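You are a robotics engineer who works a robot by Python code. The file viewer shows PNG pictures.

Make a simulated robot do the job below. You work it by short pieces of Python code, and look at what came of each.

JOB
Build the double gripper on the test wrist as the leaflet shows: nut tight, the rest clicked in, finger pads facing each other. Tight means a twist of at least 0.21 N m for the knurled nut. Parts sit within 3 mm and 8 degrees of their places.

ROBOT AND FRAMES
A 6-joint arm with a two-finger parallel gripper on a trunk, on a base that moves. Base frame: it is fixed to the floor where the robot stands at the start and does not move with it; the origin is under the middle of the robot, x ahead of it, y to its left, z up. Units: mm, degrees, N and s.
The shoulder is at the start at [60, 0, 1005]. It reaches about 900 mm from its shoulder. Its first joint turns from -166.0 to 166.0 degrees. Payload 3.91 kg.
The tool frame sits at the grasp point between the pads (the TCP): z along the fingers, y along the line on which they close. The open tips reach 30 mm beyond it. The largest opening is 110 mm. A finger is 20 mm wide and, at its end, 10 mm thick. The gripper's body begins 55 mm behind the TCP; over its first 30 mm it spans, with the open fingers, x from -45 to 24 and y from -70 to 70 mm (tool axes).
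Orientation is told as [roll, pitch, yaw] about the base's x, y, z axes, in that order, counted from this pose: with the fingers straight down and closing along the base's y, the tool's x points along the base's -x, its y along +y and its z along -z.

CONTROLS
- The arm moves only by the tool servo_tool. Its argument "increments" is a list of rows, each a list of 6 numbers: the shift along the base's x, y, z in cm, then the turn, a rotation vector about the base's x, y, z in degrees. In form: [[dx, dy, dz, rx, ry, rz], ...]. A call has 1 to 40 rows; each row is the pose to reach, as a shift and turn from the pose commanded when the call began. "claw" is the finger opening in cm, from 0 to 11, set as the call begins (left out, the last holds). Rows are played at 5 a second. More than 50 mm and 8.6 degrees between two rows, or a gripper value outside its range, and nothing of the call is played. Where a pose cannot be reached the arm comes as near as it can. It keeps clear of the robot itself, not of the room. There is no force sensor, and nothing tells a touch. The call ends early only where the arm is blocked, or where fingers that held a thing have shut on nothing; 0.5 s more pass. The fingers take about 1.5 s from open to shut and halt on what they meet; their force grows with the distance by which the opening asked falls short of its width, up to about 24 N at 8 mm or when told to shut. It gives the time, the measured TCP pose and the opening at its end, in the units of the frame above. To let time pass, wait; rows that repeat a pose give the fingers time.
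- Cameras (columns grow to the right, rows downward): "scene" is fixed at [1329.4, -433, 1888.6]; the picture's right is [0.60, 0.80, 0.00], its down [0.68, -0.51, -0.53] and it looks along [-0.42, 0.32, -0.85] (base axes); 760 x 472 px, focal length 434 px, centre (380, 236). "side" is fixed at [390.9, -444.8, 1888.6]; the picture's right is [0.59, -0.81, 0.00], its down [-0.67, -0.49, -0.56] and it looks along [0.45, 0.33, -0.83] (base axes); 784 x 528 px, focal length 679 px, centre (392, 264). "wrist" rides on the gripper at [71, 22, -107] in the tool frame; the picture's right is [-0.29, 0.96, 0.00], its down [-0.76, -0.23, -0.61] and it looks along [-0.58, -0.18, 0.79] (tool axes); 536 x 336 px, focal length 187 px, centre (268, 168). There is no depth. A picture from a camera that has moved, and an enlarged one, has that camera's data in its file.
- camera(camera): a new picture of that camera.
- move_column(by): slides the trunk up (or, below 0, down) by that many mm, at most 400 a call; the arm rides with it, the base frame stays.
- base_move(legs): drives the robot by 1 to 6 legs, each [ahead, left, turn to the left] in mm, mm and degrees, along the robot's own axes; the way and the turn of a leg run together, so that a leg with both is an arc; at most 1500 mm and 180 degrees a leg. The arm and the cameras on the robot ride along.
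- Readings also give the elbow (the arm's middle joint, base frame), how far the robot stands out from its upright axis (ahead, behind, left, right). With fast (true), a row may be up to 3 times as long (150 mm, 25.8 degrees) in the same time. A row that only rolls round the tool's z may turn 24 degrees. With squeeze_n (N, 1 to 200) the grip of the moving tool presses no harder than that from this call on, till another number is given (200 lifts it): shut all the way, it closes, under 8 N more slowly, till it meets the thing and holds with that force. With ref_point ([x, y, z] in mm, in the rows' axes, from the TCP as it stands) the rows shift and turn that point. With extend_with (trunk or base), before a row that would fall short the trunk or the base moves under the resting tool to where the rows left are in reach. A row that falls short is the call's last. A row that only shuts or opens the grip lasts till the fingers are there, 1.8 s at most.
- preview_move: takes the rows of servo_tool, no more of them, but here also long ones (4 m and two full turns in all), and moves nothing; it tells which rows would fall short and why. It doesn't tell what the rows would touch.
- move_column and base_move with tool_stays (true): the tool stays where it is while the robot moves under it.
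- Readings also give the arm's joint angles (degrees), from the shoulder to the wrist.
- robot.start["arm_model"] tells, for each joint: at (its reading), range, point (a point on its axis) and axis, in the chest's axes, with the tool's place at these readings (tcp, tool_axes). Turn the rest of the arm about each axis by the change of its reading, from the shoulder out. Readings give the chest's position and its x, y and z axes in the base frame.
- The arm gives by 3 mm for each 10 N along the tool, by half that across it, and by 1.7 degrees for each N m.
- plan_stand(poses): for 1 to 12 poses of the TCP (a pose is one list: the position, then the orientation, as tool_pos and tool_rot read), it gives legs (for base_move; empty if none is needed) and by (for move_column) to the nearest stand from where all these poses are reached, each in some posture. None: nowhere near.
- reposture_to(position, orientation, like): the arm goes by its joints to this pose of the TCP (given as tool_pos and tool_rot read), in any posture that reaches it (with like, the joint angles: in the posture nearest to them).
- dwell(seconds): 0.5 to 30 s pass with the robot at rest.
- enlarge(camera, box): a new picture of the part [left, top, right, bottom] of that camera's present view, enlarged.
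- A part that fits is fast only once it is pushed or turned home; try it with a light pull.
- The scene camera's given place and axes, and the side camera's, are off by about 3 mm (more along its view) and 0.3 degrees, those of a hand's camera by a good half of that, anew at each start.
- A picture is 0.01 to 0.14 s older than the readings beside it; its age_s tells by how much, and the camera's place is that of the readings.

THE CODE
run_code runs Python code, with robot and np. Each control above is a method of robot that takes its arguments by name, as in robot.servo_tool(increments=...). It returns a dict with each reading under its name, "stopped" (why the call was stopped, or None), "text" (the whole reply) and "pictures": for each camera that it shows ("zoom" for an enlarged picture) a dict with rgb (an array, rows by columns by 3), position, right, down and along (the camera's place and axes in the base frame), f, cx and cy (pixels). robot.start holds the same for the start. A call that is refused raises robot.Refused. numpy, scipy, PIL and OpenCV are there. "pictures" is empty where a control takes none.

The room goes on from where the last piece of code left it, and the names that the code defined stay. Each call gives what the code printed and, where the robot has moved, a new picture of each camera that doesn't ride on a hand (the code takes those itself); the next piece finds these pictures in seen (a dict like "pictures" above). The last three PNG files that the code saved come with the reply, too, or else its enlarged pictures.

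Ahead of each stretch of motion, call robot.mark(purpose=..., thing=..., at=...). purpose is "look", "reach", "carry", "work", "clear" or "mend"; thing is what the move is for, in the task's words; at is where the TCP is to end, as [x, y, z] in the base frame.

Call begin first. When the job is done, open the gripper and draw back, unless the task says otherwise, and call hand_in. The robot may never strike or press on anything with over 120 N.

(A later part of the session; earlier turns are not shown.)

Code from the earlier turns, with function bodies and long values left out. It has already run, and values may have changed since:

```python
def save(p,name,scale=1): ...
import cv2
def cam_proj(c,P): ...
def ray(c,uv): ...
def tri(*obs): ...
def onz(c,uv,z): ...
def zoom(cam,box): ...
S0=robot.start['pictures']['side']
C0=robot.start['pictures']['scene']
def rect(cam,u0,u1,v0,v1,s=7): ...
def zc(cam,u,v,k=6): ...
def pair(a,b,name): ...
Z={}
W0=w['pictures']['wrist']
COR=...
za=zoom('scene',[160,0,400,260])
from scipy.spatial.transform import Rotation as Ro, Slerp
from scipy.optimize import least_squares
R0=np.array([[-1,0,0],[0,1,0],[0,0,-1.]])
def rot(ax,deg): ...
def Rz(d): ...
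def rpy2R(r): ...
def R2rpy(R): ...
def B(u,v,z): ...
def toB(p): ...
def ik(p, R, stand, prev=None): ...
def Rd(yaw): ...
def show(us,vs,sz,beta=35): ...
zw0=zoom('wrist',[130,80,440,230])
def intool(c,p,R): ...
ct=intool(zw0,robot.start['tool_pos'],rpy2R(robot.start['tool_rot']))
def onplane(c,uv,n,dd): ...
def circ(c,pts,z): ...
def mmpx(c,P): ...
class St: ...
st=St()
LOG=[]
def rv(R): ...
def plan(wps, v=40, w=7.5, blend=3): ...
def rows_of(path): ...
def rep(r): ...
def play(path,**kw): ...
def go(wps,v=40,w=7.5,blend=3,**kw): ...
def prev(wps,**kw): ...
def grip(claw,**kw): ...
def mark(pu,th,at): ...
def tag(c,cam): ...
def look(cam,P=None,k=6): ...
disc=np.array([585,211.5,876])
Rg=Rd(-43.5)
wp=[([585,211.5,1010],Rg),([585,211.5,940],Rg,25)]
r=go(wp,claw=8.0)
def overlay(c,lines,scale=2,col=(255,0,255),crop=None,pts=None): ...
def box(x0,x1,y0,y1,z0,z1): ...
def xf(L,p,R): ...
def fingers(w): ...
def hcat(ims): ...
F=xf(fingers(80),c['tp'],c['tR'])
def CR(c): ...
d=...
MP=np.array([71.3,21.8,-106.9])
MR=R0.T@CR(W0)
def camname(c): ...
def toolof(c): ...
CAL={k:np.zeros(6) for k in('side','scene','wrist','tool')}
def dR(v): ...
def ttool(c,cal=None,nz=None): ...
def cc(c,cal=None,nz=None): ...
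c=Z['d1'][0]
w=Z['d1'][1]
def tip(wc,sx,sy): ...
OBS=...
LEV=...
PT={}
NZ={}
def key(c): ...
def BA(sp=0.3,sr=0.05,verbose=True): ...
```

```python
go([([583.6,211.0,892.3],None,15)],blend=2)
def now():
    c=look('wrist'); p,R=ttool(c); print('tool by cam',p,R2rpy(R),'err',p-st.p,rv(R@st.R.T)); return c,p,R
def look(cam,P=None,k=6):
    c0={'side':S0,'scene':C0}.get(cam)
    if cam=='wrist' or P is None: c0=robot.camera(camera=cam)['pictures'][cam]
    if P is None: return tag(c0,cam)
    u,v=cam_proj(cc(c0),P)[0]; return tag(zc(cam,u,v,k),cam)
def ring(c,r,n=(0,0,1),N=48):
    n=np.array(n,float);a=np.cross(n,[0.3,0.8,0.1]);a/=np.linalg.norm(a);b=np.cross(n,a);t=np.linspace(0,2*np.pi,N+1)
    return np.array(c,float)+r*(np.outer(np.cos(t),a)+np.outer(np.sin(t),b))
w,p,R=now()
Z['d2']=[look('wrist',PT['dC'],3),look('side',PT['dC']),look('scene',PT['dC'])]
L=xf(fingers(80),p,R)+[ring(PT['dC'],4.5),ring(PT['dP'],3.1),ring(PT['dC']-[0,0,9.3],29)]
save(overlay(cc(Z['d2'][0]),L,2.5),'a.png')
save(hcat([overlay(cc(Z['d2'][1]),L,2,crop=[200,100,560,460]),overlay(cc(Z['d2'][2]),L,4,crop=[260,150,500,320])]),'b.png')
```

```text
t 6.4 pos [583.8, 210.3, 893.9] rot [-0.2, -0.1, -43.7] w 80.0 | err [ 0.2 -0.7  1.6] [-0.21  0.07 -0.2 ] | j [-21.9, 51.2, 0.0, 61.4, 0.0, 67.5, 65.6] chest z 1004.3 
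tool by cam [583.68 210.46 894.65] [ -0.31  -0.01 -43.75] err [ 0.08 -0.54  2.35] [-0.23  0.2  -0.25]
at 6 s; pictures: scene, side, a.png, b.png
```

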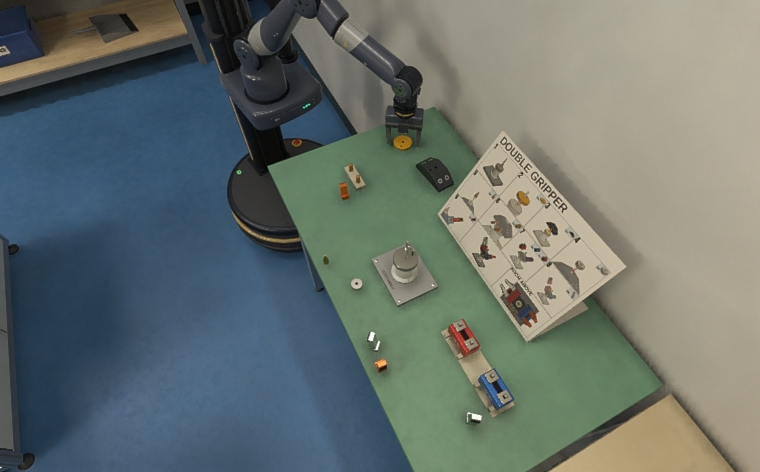

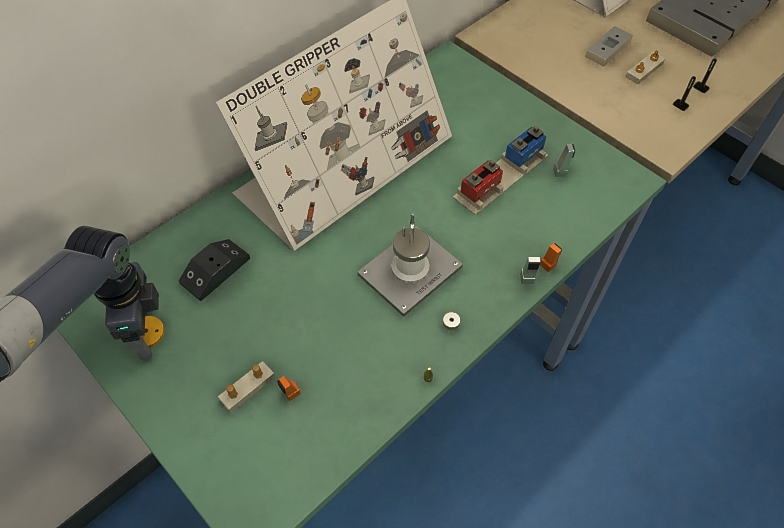

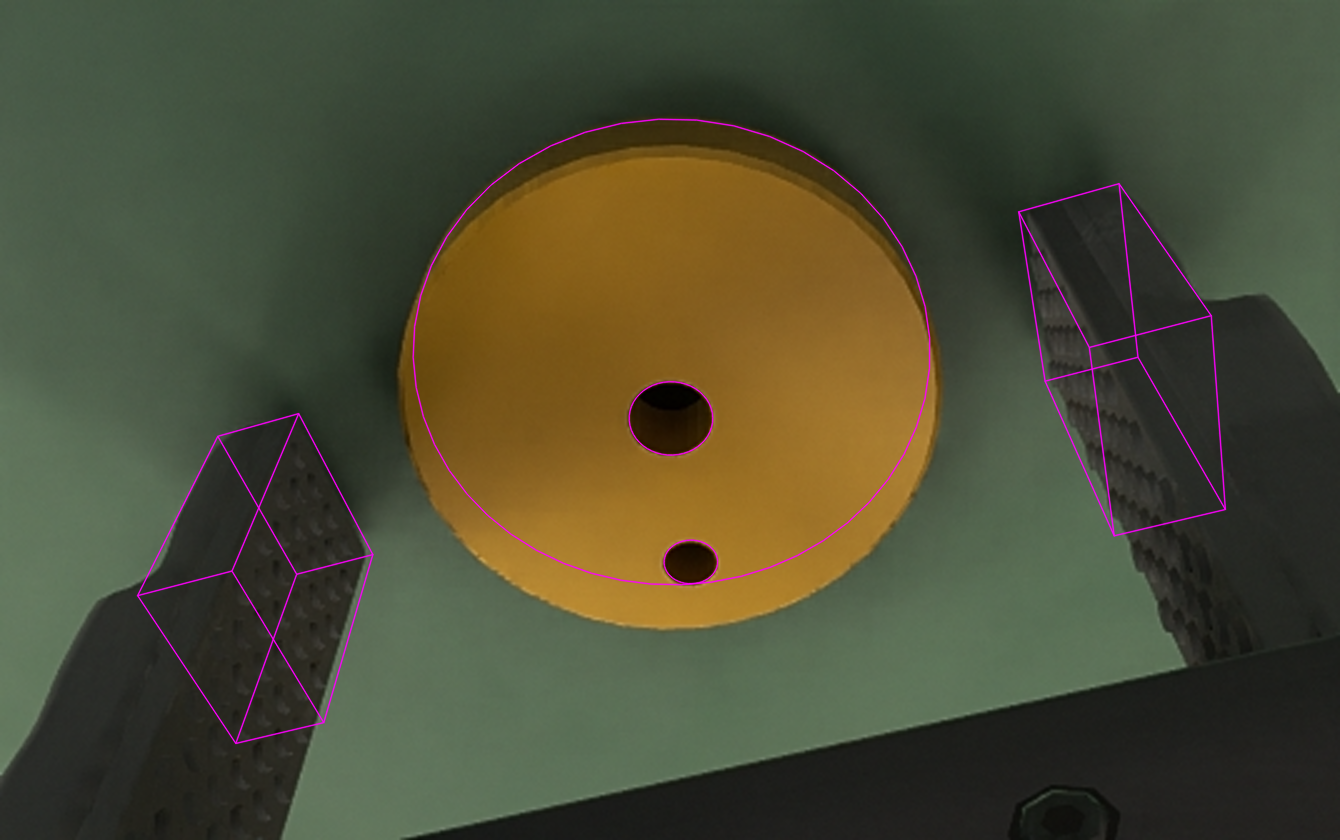

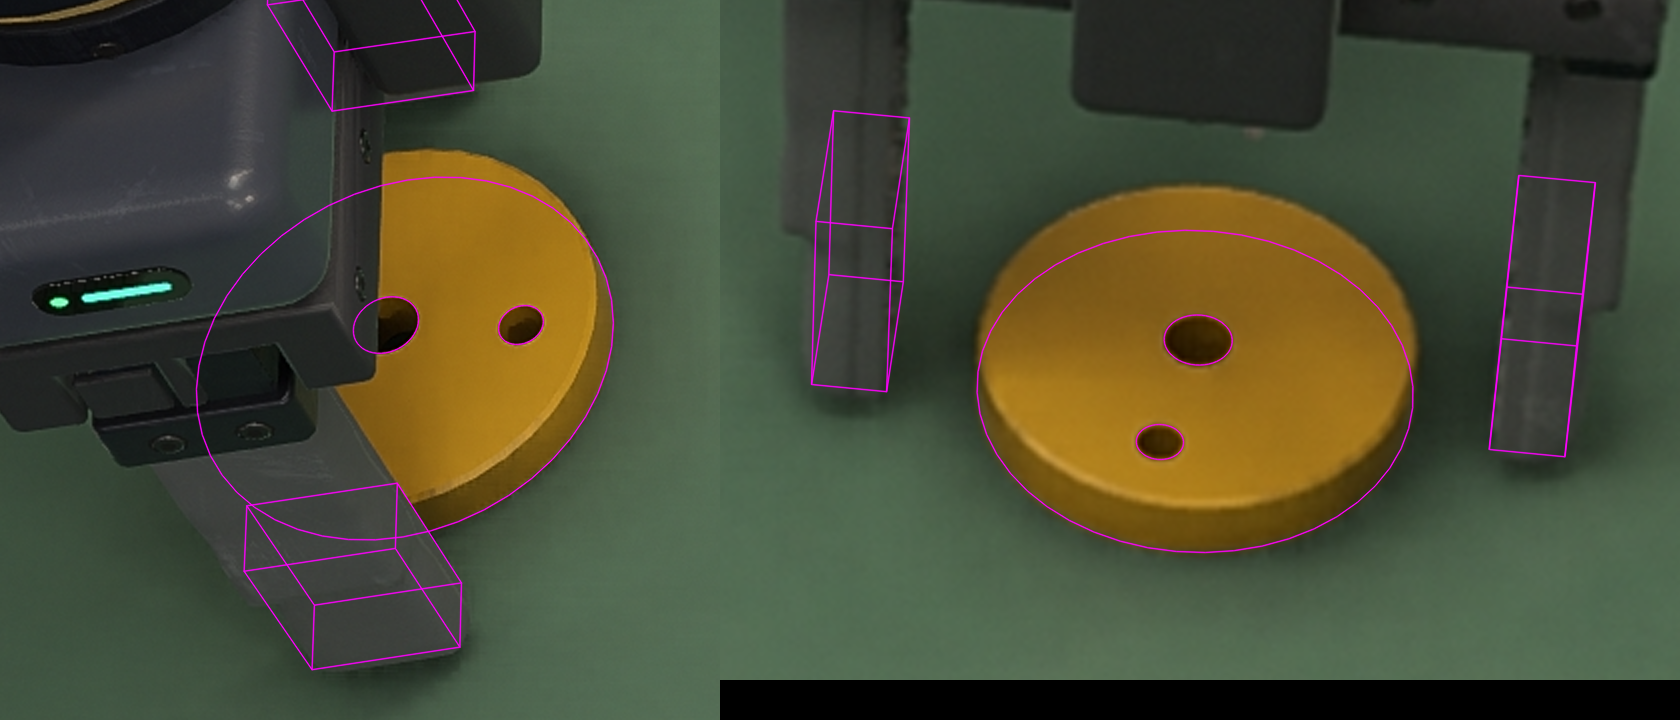

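```python
play([(st.p+[0,0,-2.0],st.R)]*5,claw=0)
w,p,R=now()
def blob(c,uv,r,thr=None,dark=True):
    g=cv2.GaussianBlur(c['rgb'].astype(np.float32).mean(2),(0,0),0.6); s=4
    x0,y0=int(uv[0]-r),int(uv[1]-r); sub=cv2.resize(g[y0:y0+2*int(r)+1,x0:x0+2*int(r)+1],None,fx=s,fy=s,interpolation=cv2.INTER_CUBIC)
    m=len(sub)//2; edge=np.median(np.r_[sub[0],sub[-1],sub[:,0],sub[:,-1]]); mid=np.median(sub[m-6:m+6,m-6:m+6])
    thr=thr or (edge*0.55+mid*0.45); mask=((sub<thr) if dark else (sub>thr)).astype(np.uint8)
    n,lab=cv2.connectedComponents(mask); k=lab[m,m]; cs=cv2.findContours((lab==k).astype(np.uint8),cv2.RETR_EXTERNAL,cv2.CHAIN_APPROX_NONE)[0]
    (x,y),ax,an=cv2.fitEllipse(max(cs,key=len)); return np.array([x0+(x+.5)/s,y0+(y+.5)/s])
c=Z['d2'][0]
for n,r_ in(('dC',24),('dP',15)):
    q=cam_proj(cc(c),PT[n])[0]; b=blob(c,q,r_); print(q,b); OBS.append((c,n,b,.5))
c=look('wrist',PT['dC'],3); Z['d3']=c
H={}
for n,r_ in(('dC',24),('dP',15)):
    q=cam_proj(cc(c),PT[n])[0]; b=blob(c,q,r_); P=onz(cc(c),b,PT[n][2]); H[n]=R.T@(P-p); print(n,P,H[n])
save(overlay(cc(c),xf(fingers(c['w']),p,R)+[ring(PT['dC'],4.5),ring(PT['dP'],3.1)],2),'a.png')
```

```text
t 7.5 pos [583.3, 210.4, 891.3] rot [0.0, 0.1, -43.7] w 56.4 | err [-0.3 -0.6  1. ] [ 0.07  0.07 -0.2 ] | j [-21.8, 51.3, 0.0, 61.7, 0.1, 67.0, 65.5] chest z 1004.3 
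tool by cam [583.28 209.76 890.12] [ -0.05   0.17 -43.73] err [-0.32 -1.24 -0.18] [ 0.08  0.16 -0.23]
[268.39 167.63] [268.   167.29]
[276.35 224.88] [276.06 225.33]
dC [582.96 210.4  869.44] [ 0.61  0.25 20.68]
dP [594.21 195.17 869.45] [-18.05  -2.97  20.62]
at 8 s; pictures: scene, side, a.png
```

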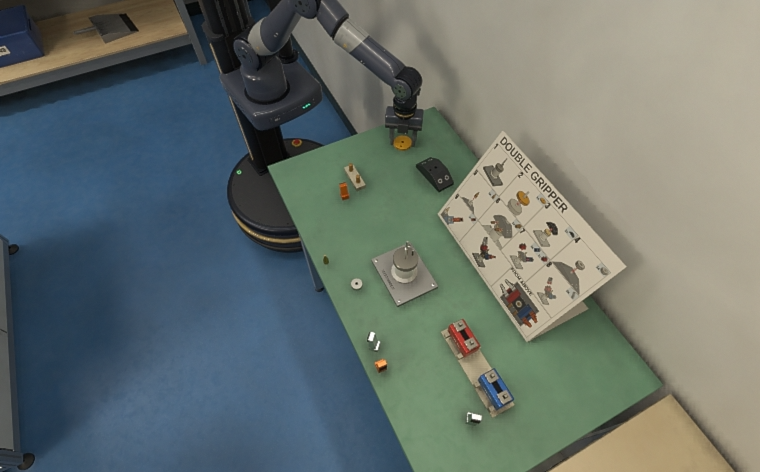

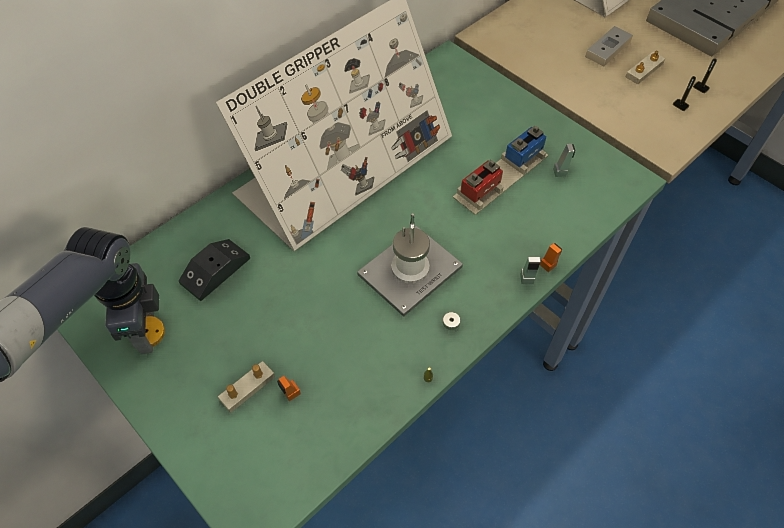

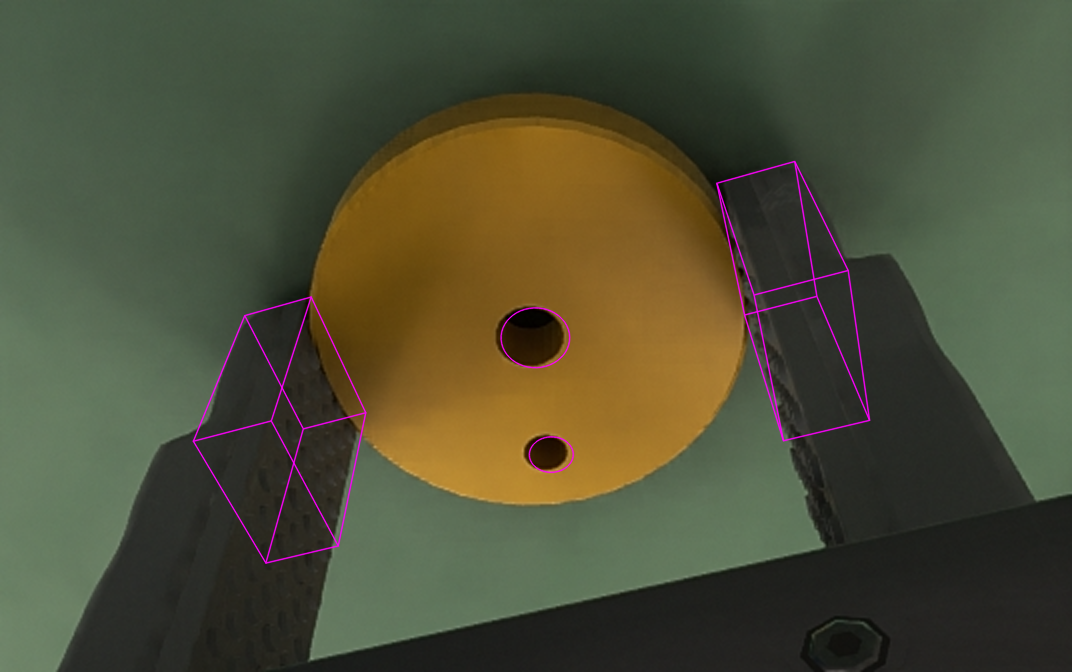

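```python
from scipy.spatial import ConvexHull
from scipy.ndimage import map_coordinates
def hull_planes(Vx):
    h=ConvexHull(Vx); eq=[]
    for e in h.equations:
        if not any(np.allclose(e,q,atol=1e-5) for q in eq): eq.append(e)
    return np.array(eq)
def Poly(Vx,edges=True,shrink=0.25):
    Vx=np.array(Vx,float); eq=hull_planes(Vx); on=np.abs(Vx@eq[:,:3].T+eq[:,3])<1e-4
    E=[np.array([Vx[i],Vx[j]]) for i in range(len(Vx)) for j in range(i) if (on[i]&on[j]).sum()>=2] if edges else []
    return dict(eq=eq,E=E,sh=shrink)
def Box(x0,x1,y0,y1,z0,z1,**k): return Poly([[x,y,z] for x in(x0,x1) for y in(y0,y1) for z in(z0,z1)],**k)
def Cyl(a,b,r0,r1=None,rings=(1,1),sil=True):
    a=np.array(a,float);b=np.array(b,float);r1=r0 if r1 is None else r1;n=(b-a)/np.linalg.norm(b-a)
    eq=hull_planes(np.r_[ring(a,r0,n,24)[:-1],ring(b,r1,n,24)[:-1]])
    d=dict(eq=eq,E=[ring(c_,r_,n) for c_,r_,f_ in((a,r0,rings[0]),(b,r1,rings[1])) if f_],sh=0.1)
    if sil: d['cyl']=(a,b,r0,r1,n)
    return d
def Ring(c,r,n=(0,0,1)): return dict(eq=None,E=[ring(c,r,n)])
def Lines(E): return dict(eq=None,E=[np.array(e,float) for e in E])
def moved(M,p,R):
    out=[];p=np.array(p,float)
    for s in M:
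        d=dict(s); d['E']=[e@R.T+p for e in s['E']]
        if s['eq'] is not None: n=s['eq'][:,:3]@R.T; d['eq']=np.c_[n,s['eq'][:,3]-n@p]
        if 'cyl' in s: a,b,r0,r1,n=s['cyl']; d['cyl']=(R@a+p,R@b+p,r0,r1,R@n)
        out.append(d)
    return out
def hidden(P,o,M):
    h=np.zeros(len(P),bool); D=o-P
    for s in M:
        if s['eq'] is None: continue
        a=P@s['eq'][:,:3].T+s['eq'][:,3]+s['sh']; b=D@s['eq'][:,:3].T; b[np.abs(b)<1e-9]=1e-9; t=-a/b
        lo=np.where(b<0,t,0).max(1).clip(0); hi=np.where(b>0,t,1).min(1).clip(None,1); h|=lo<hi
    return h
def samples(M,c,occ=(),step=3):
    P=[];T=[];o=c['position']
    for s in M:
        E=list(s['E'])
        if 'cyl' in s:
            a,b,r0,r1,n=s['cyl']; d=o-a; h=d@n; d=d-h*n; D=np.linalg.norm(d); d/=D; e=np.cross(n,d)
            co=(r0+(r1-r0)*h/np.linalg.norm(b-a))/D
            if abs(co)<1: E+=[np.array([a+r0*m,b+r1*m]) for m in(co*d+np.sqrt(1-co*co)*e,co*d-np.sqrt(1-co*co)*e)]
        for e in E:
            q=cam_proj(c,e); L=np.r_[0,np.cumsum(np.linalg.norm(np.diff(q,axis=0),axis=1))]; n=int(min(L[-1]/step,400))
            if n<1: continue
            t=(np.arange(n)+.5)/n*L[-1]; i=np.searchsorted(L,t)-1; d=e[i+1]-e[i]
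            P.append(e[i]+d*((t-L[i])/(L[i+1]-L[i]))[:,None]);T.append(d/np.linalg.norm(d,axis=1)[:,None])
    P=np.concatenate(P);T=np.concatenate(T);q=cam_proj(c,P);Hh,Ww=c['rgb'].shape[:2]
    ok=~hidden(P,o,list(M)+list(occ))&(q[:,0]>3)&(q[:,0]<Ww-3)&(q[:,1]>3)&(q[:,1]<Hh-3)&((P-o)@c['along']>0)
    return P[ok],T[ok]
def GR(w):
    k=dict(edges=False,shrink=-0.3)
    return [Box(-10,10,s*w/2,s*(w/2+10),0,30,**k) for s in(1,-1)]+[Box(-10,10,s*w/2,s*(w/2+15),-55,1,**k) for s in(1,-1)]+[Box(-24,24,-58,58,-70,-54.5,**k),Box(-28,28,-60,60,-110,-68,**k),Box(-46,-20,-17,17,-105,-60,**k),Box(-34,34,-34,34,-200,-110,**k)]
def prep(c):
    if '_g' not in c: c['_g']=cv2.GaussianBlur(np.sqrt(c['rgb'].astype(np.float32))*16,(0,0),0.7)
    return c['_g']
def search(c,P,T,W,gmin=2.5):
    q=cam_proj(c,P); t=cam_proj(c,P+0.1*T)-q; t/=np.linalg.norm(t,axis=1)[:,None]; n=np.c_[-t[:,1],t[:,0]]
    s=np.arange(-W-1,W+1.01,.25); g=prep(c); pr=0
    for k in(-1.2,0,1.2):
        X=q[:,None]+s[None,:,None]*n[:,None]+k*t[:,None]-.5
        pr=pr+np.stack([map_coordinates(g[...,j],[X[...,1],X[...,0]],order=1,mode='nearest') for j in range(3)],-1)/3
    G=np.linalg.norm(pr[:,4:]-pr[:,:-4],axis=2); s=s[2:-2]
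    pk=(G[:,1:-1]>=G[:,2:])&(G[:,1:-1]>G[:,:-2]); sc=np.sqrt(G[:,1:-1])*pk*np.exp(-.5*(s[1:-1]/W)**2); i=sc.argmax(1)+1; ar=np.arange(len(P))
    idx=np.clip(i[:,None]+np.arange(-3,4),0,len(s)-1); gw=G[ar[:,None],idx]**3; off=(gw*s[idx]).sum(1)/(gw.sum(1)+1e-9)
    ok=(G[ar,i]>gmin)&(sc.max(1)>0)
    return q+off[:,None]*n,n,ok,np.clip(G[ar,i]/12,0,1)
def fit(M,p,R,cams,occ=(),sig=(3,3,3,2,2,2),Ws=(8,5,3,2,2),ax=np.eye(3),verbose=True):
    # pose of model M; sig: prior in axes ax
    p=np.array(p,float);x=np.zeros(6);sig=np.array(sig,float)
    pose=lambda x:(p+ax@(x*sig)[:3],dR(ax@(x*sig)[3:])@R)
    for W in Ws:
        p1,R1=pose(x); Mw=moved(M,p1,R1); D=[]
        for c in cams:
            P,T=samples(Mw,c,occ)
            if len(P)==0: continue
            q,n,ok,wt=search(c,P,T,W); D.append((c,(P[ok]-p1)@R1,q[ok],n[ok],wt[ok]))
        def res(x):
            p2,R2=pose(x); return np.concatenate([((cam_proj(c,P@R2.T+p2)-q)*n).sum(1) for c,P,q,n,wt in D])
        w0=np.concatenate([d[4] for d in D])
        for it in range(4):
            e=res(x); J=np.stack([(res(x+1e-3*np.eye(6)[i])-e)/1e-3 for i in range(6)],1); wt=w0/(1+(e/(0.3*W))**2)/6
            A=J.T@(J*wt[:,None])+np.eye(6); x=x-np.linalg.solve(A,J.T@(wt*e)+x)
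    e=res(x)
    if verbose: print('  fit n',len(e),'med px %.2f'%np.median(np.abs(e)),'d',x*sig,'sd',np.sqrt(np.diag(np.linalg.inv(A)))*sig)
    return pose(x)
def draw(c,Ms,occ=(),scale=2,crop=None,pad=25):
    im=cv2.resize(c['rgb'],None,fx=scale,fy=scale,interpolation=cv2.INTER_CUBIC); im=(255*(im/255.)**0.75).astype(np.uint8); Q=[]
    for i,M in enumerate(Ms):
        P,T=samples(M,c,list(occ)+[s for j,m in enumerate(Ms) if j!=i for s in m],step=7/scale)
        if len(P)==0: continue
        q=cam_proj(c,P)*scale-.5; Q.append(q)
        for a in q: cv2.circle(im,(int(a[0]*16),int(a[1]*16)),14,[(255,0,255),(0,255,255),(255,255,0)][i%3],-1,cv2.LINE_AA,4)
    if crop is True and Q:
        Q=np.concatenate(Q); l,t=(Q.min(0)-pad).clip(0).astype(int); r_,b=(Q.max(0)+pad).astype(int); im=im[t:b,l:r_]
    return im
def wt(c):   # wrist picture in tool frame
    d=dict(c); d['position']=MP+CAL['wrist'][:3]; d['right'],d['down'],d['along']=(dR(CAL['wrist'][3:])@MR).T; return d
DISC=[Cyl([0,0,0],[0,0,8.3],29,rings=(1,0)),Cyl([0,0,8.3],[0,0,9.3],29,28,rings=(1,0),sil=False),Ring([0,0,9.3],4.5),Ring([19,0,9.3],3.0)]
for c in (Z['d1'][0],Z['d2'][0],Z['d3']):
    p,R=ttool(c); pd=R.T@(PT['dC']-[0,0,9.3]-p); Rdd=R.T@Rz(-53.5)
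    a,b=fit(DISC,pd,Rdd,[wt(c)],GR(c['w']),sig=(3,3,3,.2,.2,2)); print(a,'cmd z',c['cp'][2],'reading',c['tp'][2],'cam',p[2])
hold=(a,b)
save(draw(wt(c),[moved(DISC,a,b)],GR(c['w'])),'a.png')
```

```text
fit n 299 med px 0.20 d [-0.16 -0.06 -0.01  0.02 -0.02  0.  ] sd [0.14 0.09 0.38 0.19 0.19 0.86]
[ 0.73 -0.97 80.38] cmd z 940.0 reading 941.9 cam 940.5310568192326
  fit n 369 med px 0.22 d [ 0.66  0.07 -1.37  0.04 -0.07 -0.01] sd [0.11 0.07 0.24 0.19 0.18 0.69]
[ 0.6   0.35 33.14] cmd z 892.3 reading 893.9 cam 894.651641280695
  fit n 323 med px 0.17 d [ 0.01 -0.79  0.56 -0.01  0.01  0.13] sd [0.12 0.08 0.24 0.18 0.18 0.71]
[ 0.06  0.12 30.54] cmd z 890.3 reading 891.3 cam 890.121251885693
at 8 s; pictures: a.png
```

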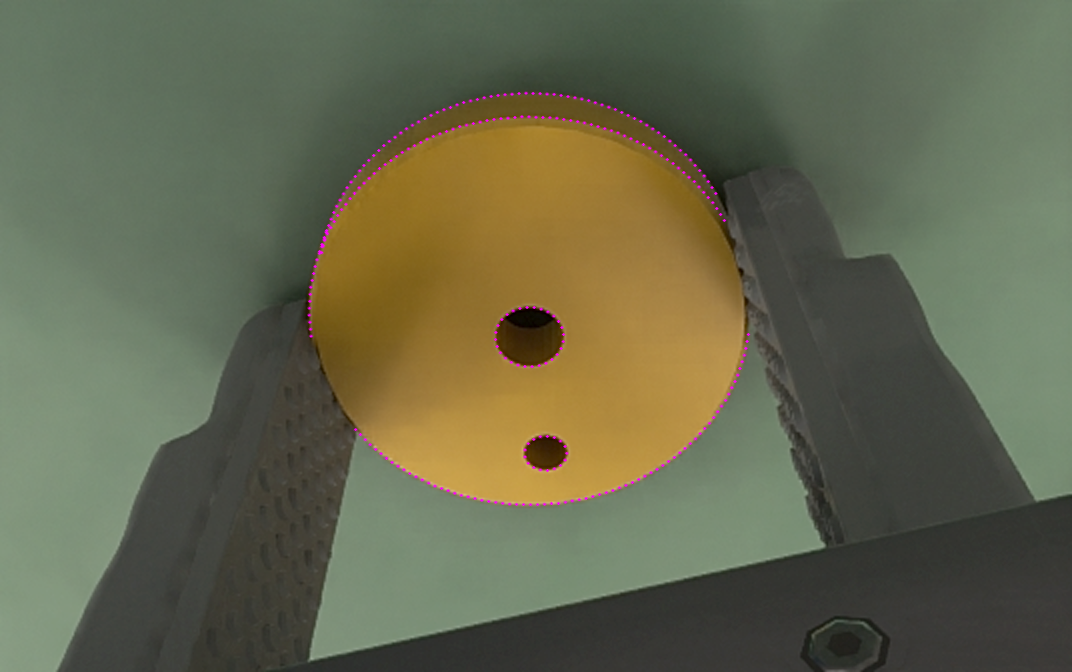

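```python
print('rear bench leg',onz(C0,(203,62),0))
def toolof(c):
    R=CR(c)@MR.T; p=c['position']-R@MP
    if 'tp' in c: p=(p*0.4+c['tp']*0.6); R=Ro.from_matrix([R,c['tR']]).mean().as_matrix()
    return p,R
def leg(a,b):
    th=np.radians(b[2]-a[2]); d=Rz(-a[2])[:2,:2]@(np.array(b[:2],float)-a[:2])
    if abs(th)>1e-4: d=Rz(-np.degrees(th)/2)[:2,:2]@d*(th/2)/np.sin(th/2)
    return [float(d[0]),float(d[1]),float(np.degrees(th))]
mark('carry','yellow disc',[952,-75,979])
go([(st.p+[0,0,70],None,25),([450,-60,1095],Rd(9.5))])
legs=[leg((0,0,0),(150,-640,45)),leg((150,-640,45),(792,-625,79.8))]; print(legs)
r=robot.base_move(legs=legs); print(r['text']); st.last=r
```

```text
rear bench leg [-1461.08   136.42     0.  ]
t 11.6 pos [450.8, -59.6, 1094.7] rot [0.1, 0.1, 9.8] w 56.4 | err [ 0.8  0.4 -0.3] [0.08 0.12 0.3 ] | j [8.8, 14.6, 0.0, 81.1, 0.1, 84.4, -18.5] chest z 1004.0 
[[-109.11849494190542, -665.6629095946613, 45.0], [315.55721894885767, -570.7255118813885, 34.8]]
time_s: 18.6
tool_pos: [926.2, -186.4, 1095.9]
tool_rot: [0.0, 0.1, 90.4]
gripper_width: 56.4
joint angles: [8.8, 14.6, 0.0, 81.1, 0.1, 84.4, -18.5]
elbow: [821.5, -497.9, 1363.8]
trunk travel left (down, up): [-445.0, 145.0]
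robot x, y, heading: [791.3, -621.0, 80.7]
stands out: [497.0, 296.0, 296.0, 296.0]
chest position: [792.8, -620.4, 1004.5]
chest axes: [[0.164, 0.9865, -0.0004], [-0.9865, 0.164, -0.0005], [-0.0005, 0.0005, 1.0]]
at 19 s; pictures: scene, side
```

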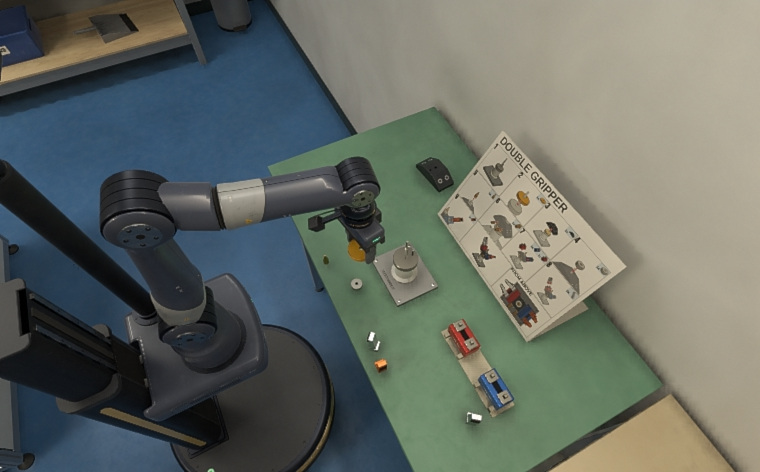

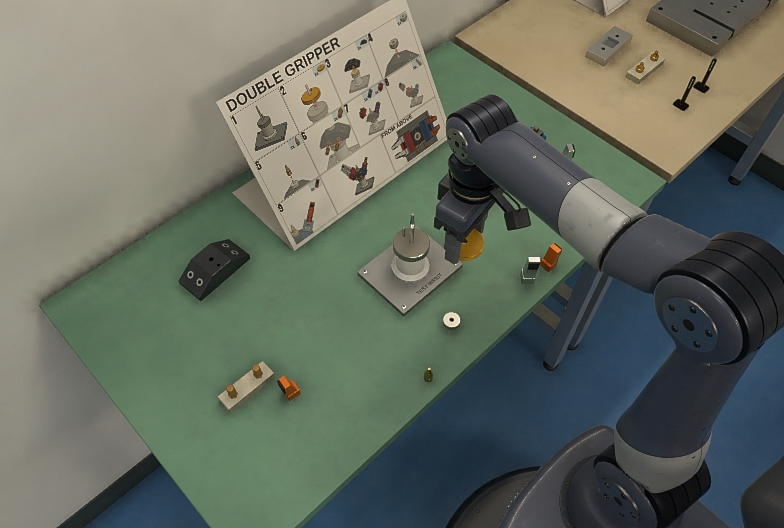

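```python
r=robot.base_move(legs=[[118,-2,0]]); print(r['text']); st.last=r
def sync():
    c=look('wrist'); p,R=toolof(c); st.p=p; st.R=R; print('sync',p,R2rpy(R)); return c
w=sync(); st.R=Rd(R2rpy(st.R)[2])
stud=PT['studtop']
Z['s1']=[look('wrist',stud,2),look('side',stud,5),look('scene',stud,6),w]
save(Z['s1'][0],'a.png',2); pair(Z['s1'][1],Z['s1'][2],'b.png'); save(w,'c.png',2)
```

```text
time_s: 20.1
tool_pos: [946.0, -71.2, 1095.3]
tool_rot: [0.1, 0.1, 90.4]
gripper_width: 56.4
joint angles: [8.8, 14.7, 0.0, 81.1, 0.1, 84.4, -18.5]
elbow: [843.7, -382.4, 1361.1]
trunk travel left (down, up): [-445.0, 145.0]
robot x, y, heading: [815.1, -506.5, 80.4]
stands out: [497.0, 296.0, 296.0, 296.0]
chest position: [814.6, -504.7, 1004.6]
chest axes: [[0.1623, 0.9867, -0.0006], [-0.9867, 0.1623, -0.0003], [-0.0002, 0.0007, 1.0]]
sync [ 946.61  -70.67 1095.11] [ 0.08  0.16 90.35]
at 20 s; pictures: scene, side, a.png, b.png, c.png
```

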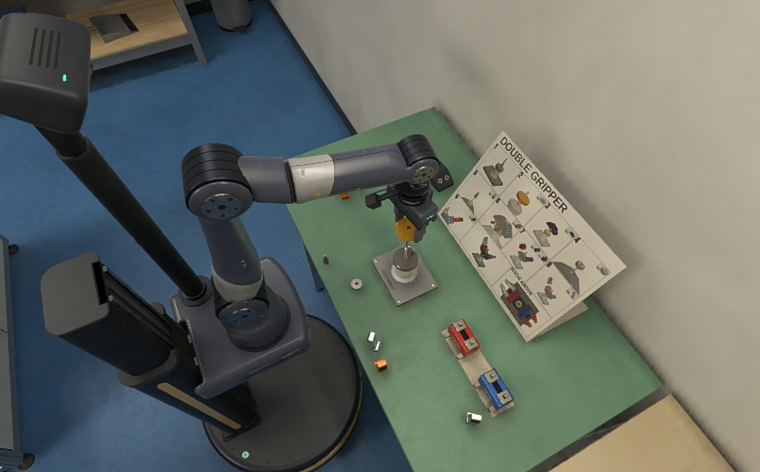

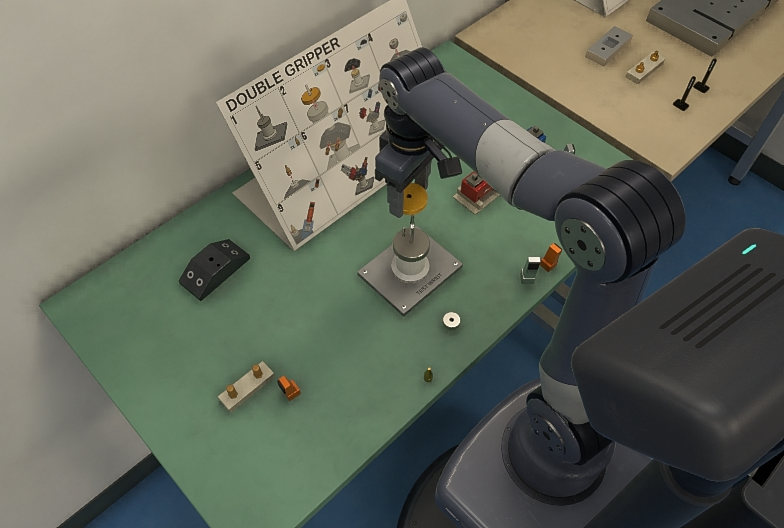

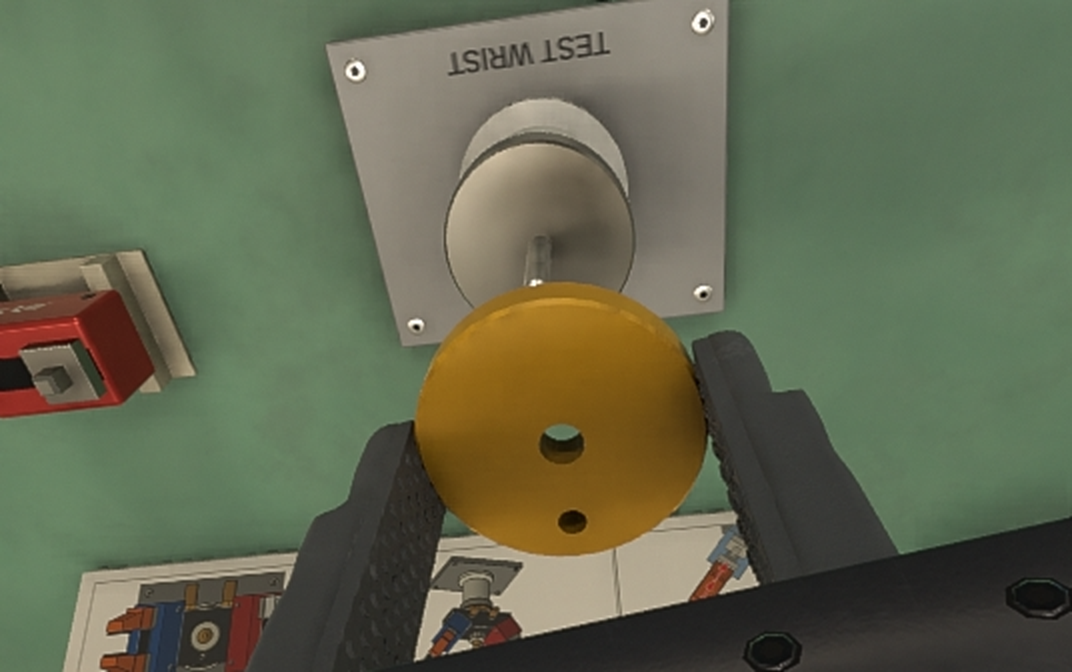

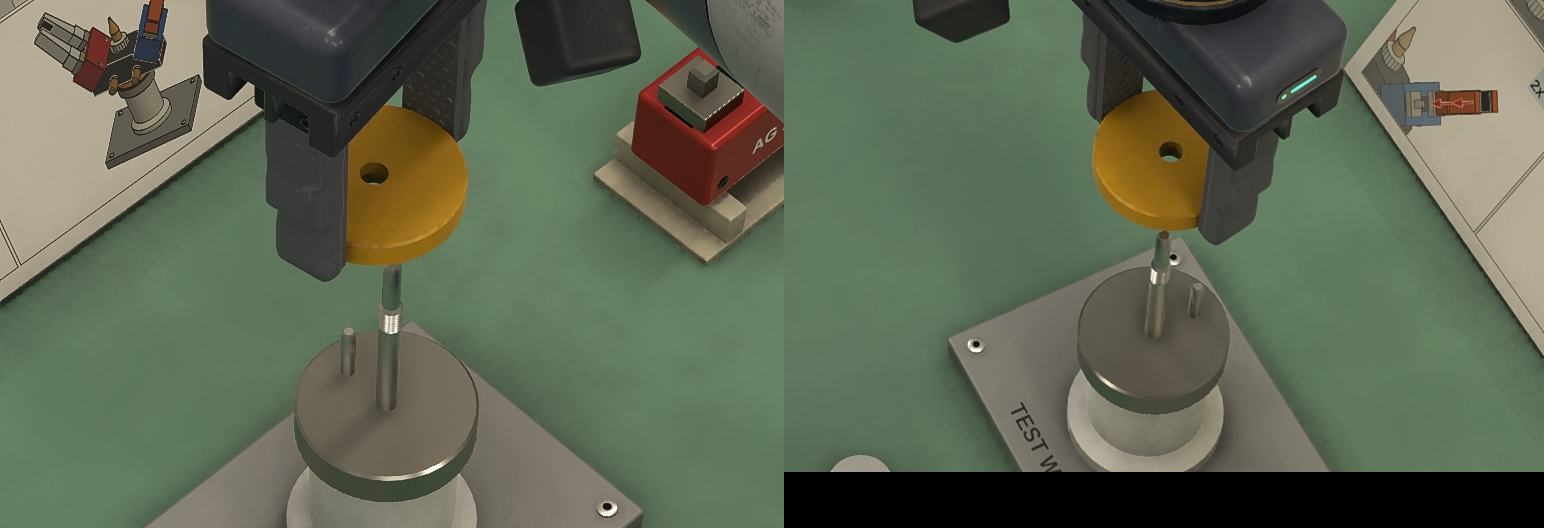

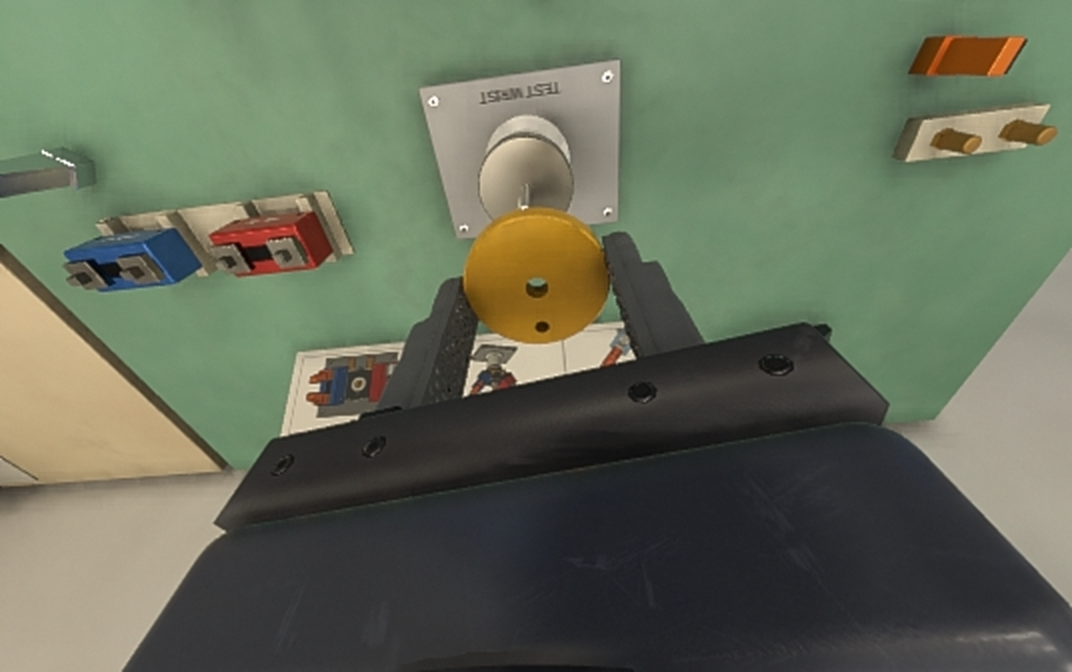

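```python
Z['s1b']=[look('wrist',(PT['s1']+PT['o1b'])/2,4),look('wrist',(PT['r2']+PT['bl1'])/2,3)]
save(Z['s1b'][0],'a.png',2); save(Z['s1b'][1],'b.png',2)
```

```text
at 20 s; pictures: a.png, b.png
```

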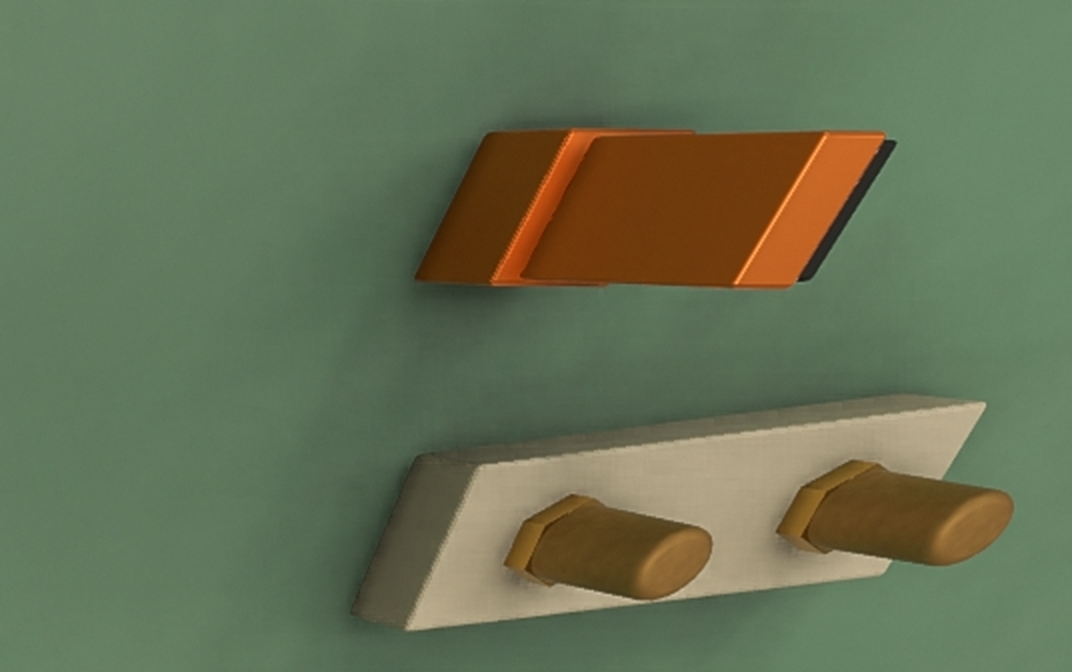

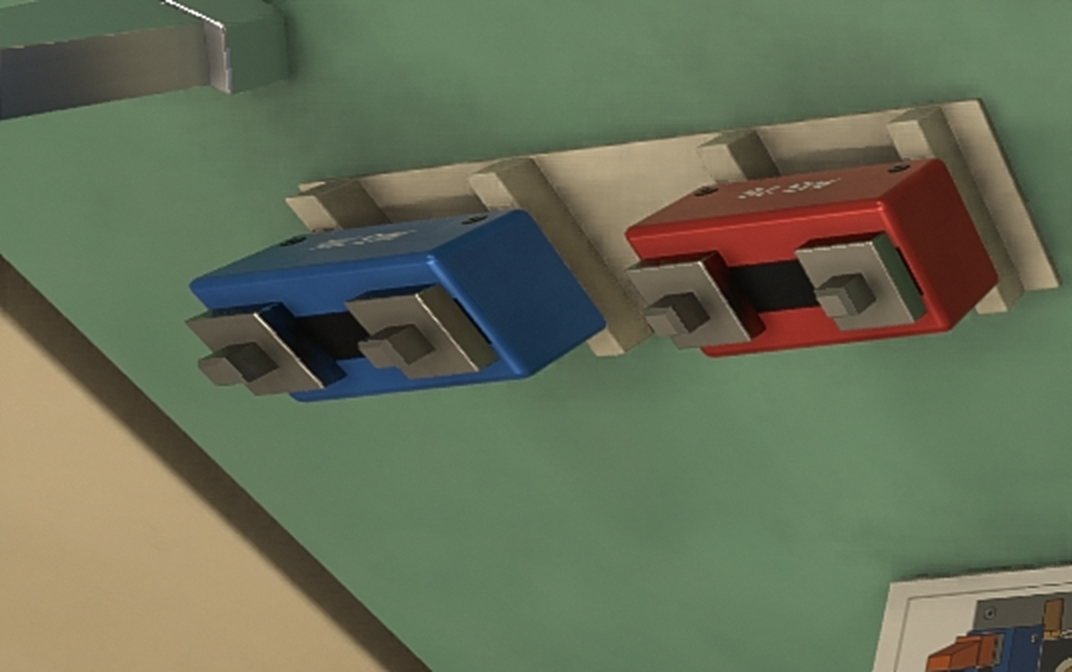

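```python
def add(c,items,s=2,sig=1,dx=0):
    for n,uv in items: OBS.append((c,n,((uv[0]-dx)/s,uv[1]/s),sig))
c=Z['s1'][0]
for n,uv in [('scrFR',(355,71)),('scrFL',(703,22.5)),('scrBL',(704,293)),('scrBR',(415.5,326.5))]: OBS.append((c,n,(uv[0]/2,uv[1]/2),.4))
add(c,[('cFR',(326,44.5)),('cBR',(401,346)),('cBL',(723,309))],sig=.8)
add(Z['wrist'][0],[('scrBL',(166,320))],1,.6); add(Z['wrist'][1],[('scrBL',(1189,76)),('scrBR',(1335,310.5))],1,.6,784)
add(c,[('dC1',(561.7,443.3))],sig=.5); add(Z['s1'][1],[('dC1',(374.3,173.3))],1,.6); add(Z['s1'][2],[('dC1',(1170.7,152.3))],1,.6,784)
add(Z['s1b'][0],[('o1b',(884,133)),('o1c',(826,132)),('o1d',(735,286)),('o1g',(487,133)),('k2',(986,403)),('k3',(481,464)),('k4',(406,630)),('k1',(884,575)),('s1',(980,527)),('s2',(679,562))],sig=1.5)
add(Z['s1b'][1],[('r1',(830,301)),('r2',(660,321.5)),('bl1',(380,351.5)),('bl2',(219,370.5))],sig=1)
LEV[-1]=['scrFL','scrFR','scrBL','scrBR']; LEV.append(['k1','k2','k3','k4'])
BA(sp=0.5,sr=0.1)
for n in('dC','dC1','b2','studtop','pintop','aC','aP','scrFL','scrFR','scrBL','scrBR','cFR','cBL','cBR'): print(n,PT[n])
ctr=np.mean([PT[n] for n in('scrFL','scrFR','scrBL','scrBR')],0); d=PT['scrFR']+PT['scrBR']-PT['scrFL']-PT['scrBL']; print(ctr,np.degrees(np.arctan2(d[1],d[0])))
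zs,zt=cc(Z['stud'][0]),cc(Z['stud'][1])
def zat(c,uv,r):  # height on the stud's near side
    o,d=ray(c,uv); t=(np.linalg.norm(PT['studtop'][:2]-o[:2])-r)/np.linalg.norm(d[:2]); return (o+t*d)[2]
print('flange',zat(zs,(397,405),3.6),zat(zt,(1151-784,332),3.6),'thread lo',zat(zs,(404,221),4),'thread hi',zat(zs,(406,177),4),'tip base',zat(zs,(407,166),3))
print(circ(zs,[(177,400),(617,390),(400,213),(290,240),(520,252)],949))
```

```text
{'side': array([-0.59,  1.57, -1.29, -0.2 , -0.03,  0.12]), 'scene': array([-0.19, -3.12, -0.6 , -0.07, -0.12,  0.01]), 'wrist': array([ 0.57, -0.11, -0.94,  0.1 ,  0.1 ,  0.03]), 'tool': array([-0.09,  0.1 , -0.03,  0.01,  0.01,  0.  ])} [0.11 0.82] rms 0.6324053250566786
nz [[-0.1   0.38 -0.33 -0.01  0.03 -0.02]
 [ 0.12 -0.14 -0.01 -0.05 -0.03 -0.02]
 [ 0.17 -0.24  0.11 -0.   -0.   -0.  ]
 [-0.17  0.05  0.29 -0.04  0.05  0.04]]
worst [('wrist', 'scrFR', 1.5), ('wrist', 'r1', 1.4), ('wrist', 'r2', 1.4), ('scene', (-1, 1), 1.3), ('scene', 'g1c', 1.3), ('scene', 'o1d', 1.3)]
dC [583.91 210.44 869.75]
dC1 [ 946.26  -70.95 1073.82]
b2 [682.72 182.52 860.26]
studtop [ 952.16  -75.46 1025.96]
pintop [955.41 -56.79 971.37]
aC [743.93 206.37 898.23]
aP [742.68 187.43 898.23]
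scrFL [ 879.47 -113.58  872.99]
scrFR [1007.42 -136.13  872.97]
scrBL [896.64 -15.28 872.96]
scrBR [1024.84  -37.76  872.99]
cFR [1014.96 -146.9   869.74]
cBL [889.48  -4.53 870.41]
cBR [1035.78  -30.35  869.83]
[952.09 -75.69 872.97] -9.96957839600273
flange 949.5219558548162 949.2842196958313 thread lo 993.8469210068764 thread hi 1003.907949673229 tip base 1005.0849838615546
(array([951.33, -76.18]), np.float64(62.72534234486266))
at 20 s; pictures: none, as the robot has not moved
```

```python
BY=-10.0; O=np.array([952.1,-75.6,0]); RB=Rz(BY); U,V,UP=RB.T; TZ=860.3
STUD=[Cyl([0,0,949],[0,0,994],3.6,rings=(0,0)),Cyl([0,0,994],[0,0,1004],3.95,rings=(0,0)),Cyl([0,0,1005],[0,0,1024],3.0,rings=(0,0)),Ring([0,0,1026],2.0),Cyl([0,19,949],[0,19,970],2.5,rings=(0,0)),Ring([0,19,971.4],1.6)]
TW=[Box(-74,74,-59,59,860.3,869.8,edges=False),Lines([[[-74,-59,869.6],[74,-59,869.6],[74,59,869.6],[-74,59,869.6],[-74,-59,869.6]]]),Cyl([0,0,935],[0,0,948],31.5,rings=(1,1)),Cyl([0,0,870],[0,0,935],26,rings=(0,0),sil=False),Cyl([0,0,870],[0,0,878],34,rings=(0,0),sil=False)]+[Ring([a*65,b*50,873],1.6) for a in(1,-1) for b in(1,-1)]
FIX=moved(TW,O,RB); STUDW=moved(STUD,O,RB)
def yawof(R): return np.degrees(np.arctan2(R[1,0],R[0,0]))
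def inhand(M,h,c,sig=(2,1,2,1,3,2),**k):
    return fit(M,h[0],h[1],[wt(c)],GR(c['w'])+k.pop('occ',[]),sig=sig,**k)
def loc(cs,STATIC,held=(),sig=(.7,.7,.5,.12,.12,.12),Ws=(5,3,2,2),occ=()):
    # tool pose from the hand camera's view of fixed things
    p,R=ttool(cs[0]); Mt=moved(STATIC,-R.T@p,R.T)
    a,b=fit(Mt,np.zeros(3),np.eye(3),[wt(c) for c in cs],GR(cs[0]['w'])+list(held)+moved(occ,-R.T@p,R.T),sig=sig,Ws=Ws)
    R2=R@b.T; return p-R2@a,R2
def wc(c,p,R):
    d=wt(c); d['position']=p+R@d['position']
    for k in('right','down','along'): d[k]=R@d[k]
    return d
def tool_for(P,Q,h): R=Q@h[1].T; return np.array(P)-R@h[0],R
def say(n,P,Q,P0,Q0,ax=None):
    ax=Q0 if ax is None else ax; print(n,'off',ax.T@(P-P0),'rot',ax.T@rv(Q@Q0.T))
def check(M,h,P0,Q0,STATIC,ax=None,k=2.5,hsig=(1,.5,1,.5,2,1),pics=True,occ=(),fsig=(2,2,2,1,1,1)):
    w=look('wrist'); p,R=ttool(w); P=p+R@h[0]
    cw=look('wrist',P+R[:,2]*25,k); cf=[look('side',P),look('scene',P)]
    h=inhand(M,h,cw,sig=hsig,Ws=(5,3,2,2),occ=moved(list(STATIC)+list(occ),-R.T@p,R.T)); print('in hand',h[0],h[1][:,2].round(3)*100)
    say('readings',p+R@h[0],R@h[1],P0,Q0,ax); say('commanded',st.p+st.R@h[0],st.R@h[1],P0,Q0,ax)
    p,R=loc([cw],STATIC,moved(M,*h),occ=occ); A=(p+R@h[0],R@h[1]); say('hand cam',*A,P0,Q0,ax)
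    G=moved(GR(cw['w']),p,R)
    Bf=fit(M,A[0],A[1],[cc(c) for c in cf],G+list(STATIC)+list(occ),sig=fsig,Ws=(5,3,2,2)); say('fixed cams',*Bf,P0,Q0,ax)
    if pics:
        save(hcat([draw(wc(cw,p,R),[moved(M,*A),STATIC],G+list(occ),1.6)]+[draw(cc(c),[moved(M,*A),STATIC],G+list(occ),s)[int((len(c['rgb'])/2)*s-270):int((len(c['rgb'])/2)*s+270),int(385*s-220):int(385*s+220)] for c,s in zip(cf,(1.3,1.8))]),'chk.png')
    st.chk=dict(cw=cw,cf=cf,p=p,R=R,A=A,B=Bf,w=w)
    return h
hold=inhand(DISC,hold,Z['s1'][0]); print(hold)
Pd,Qd=B(0,0,949),Rz(BY+90)
p,R=tool_for(B(0,0,1031),Qd,hold); print(p,R2rpy(R))
go([(p,Rd(R2rpy(R)[2]),15)],blend=2)
hold=check(DISC,hold,Pd,Qd,FIX+STUDW,ax=RB)
```

```text
fit n 207 med px 0.18 d [-0.26 -0.03  0.45 -0.06 -0.17  0.1 ] sd [0.32 0.16 0.58 0.71 0.77 1.14]
(array([-0.2 ,  0.09, 30.99]), array([[-0.98, -0.17,  0.01],
       [-0.17,  0.98, -0.  ],
       [-0.01, -0.  , -1.  ]]))
[ 952.12  -75.62 1061.99] [-0.12  0.33 89.99]
t 21.3 pos [950.9, -74.3, 1062.1] rot [0.0, 0.1, 89.8] w 56.4 | err [-1.22  1.32  0.11] [-0.1   0.   -0.19] | j [9.7, 15.5, 0.0, 86.0, 0.1, 78.7, -18.9] chest z 1004.6 
  fit n 263 med px 0.22 d [ 0.1   0.02 -0.04  0.01  0.22  0.  ] sd [0.22 0.11 0.39 0.41 0.52 0.71]
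in hand [-0.1   0.1  30.95] [   0.2   -0.2 -100. ]
readings off [-1.25  0.96 82.1 ] rot [-0.05  0.15 -0.19]
commanded off [-0.1   0.07 82.04] rot [ 0.09  0.13 -0.  ]
  fit n 272 med px 0.36 d [-0.92  0.06 -0.64  0.03 -0.07 -0.01] sd [0.26 0.25 0.4  0.09 0.11 0.11]
hand cam off [-1.05  0.02 81.46] rot [-0.12  0.16 -0.2 ]
  fit n 313 med px 0.20 d [ 0.21  0.06  0.9  -0.04  0.3   0.02] sd [0.14 0.12 0.21 0.51 0.4  0.95]
fixed cams off [-0.86  0.12 82.36] rot [-0.22  0.45 -0.18]
at 21 s; pictures: scene, side, chk.png
```

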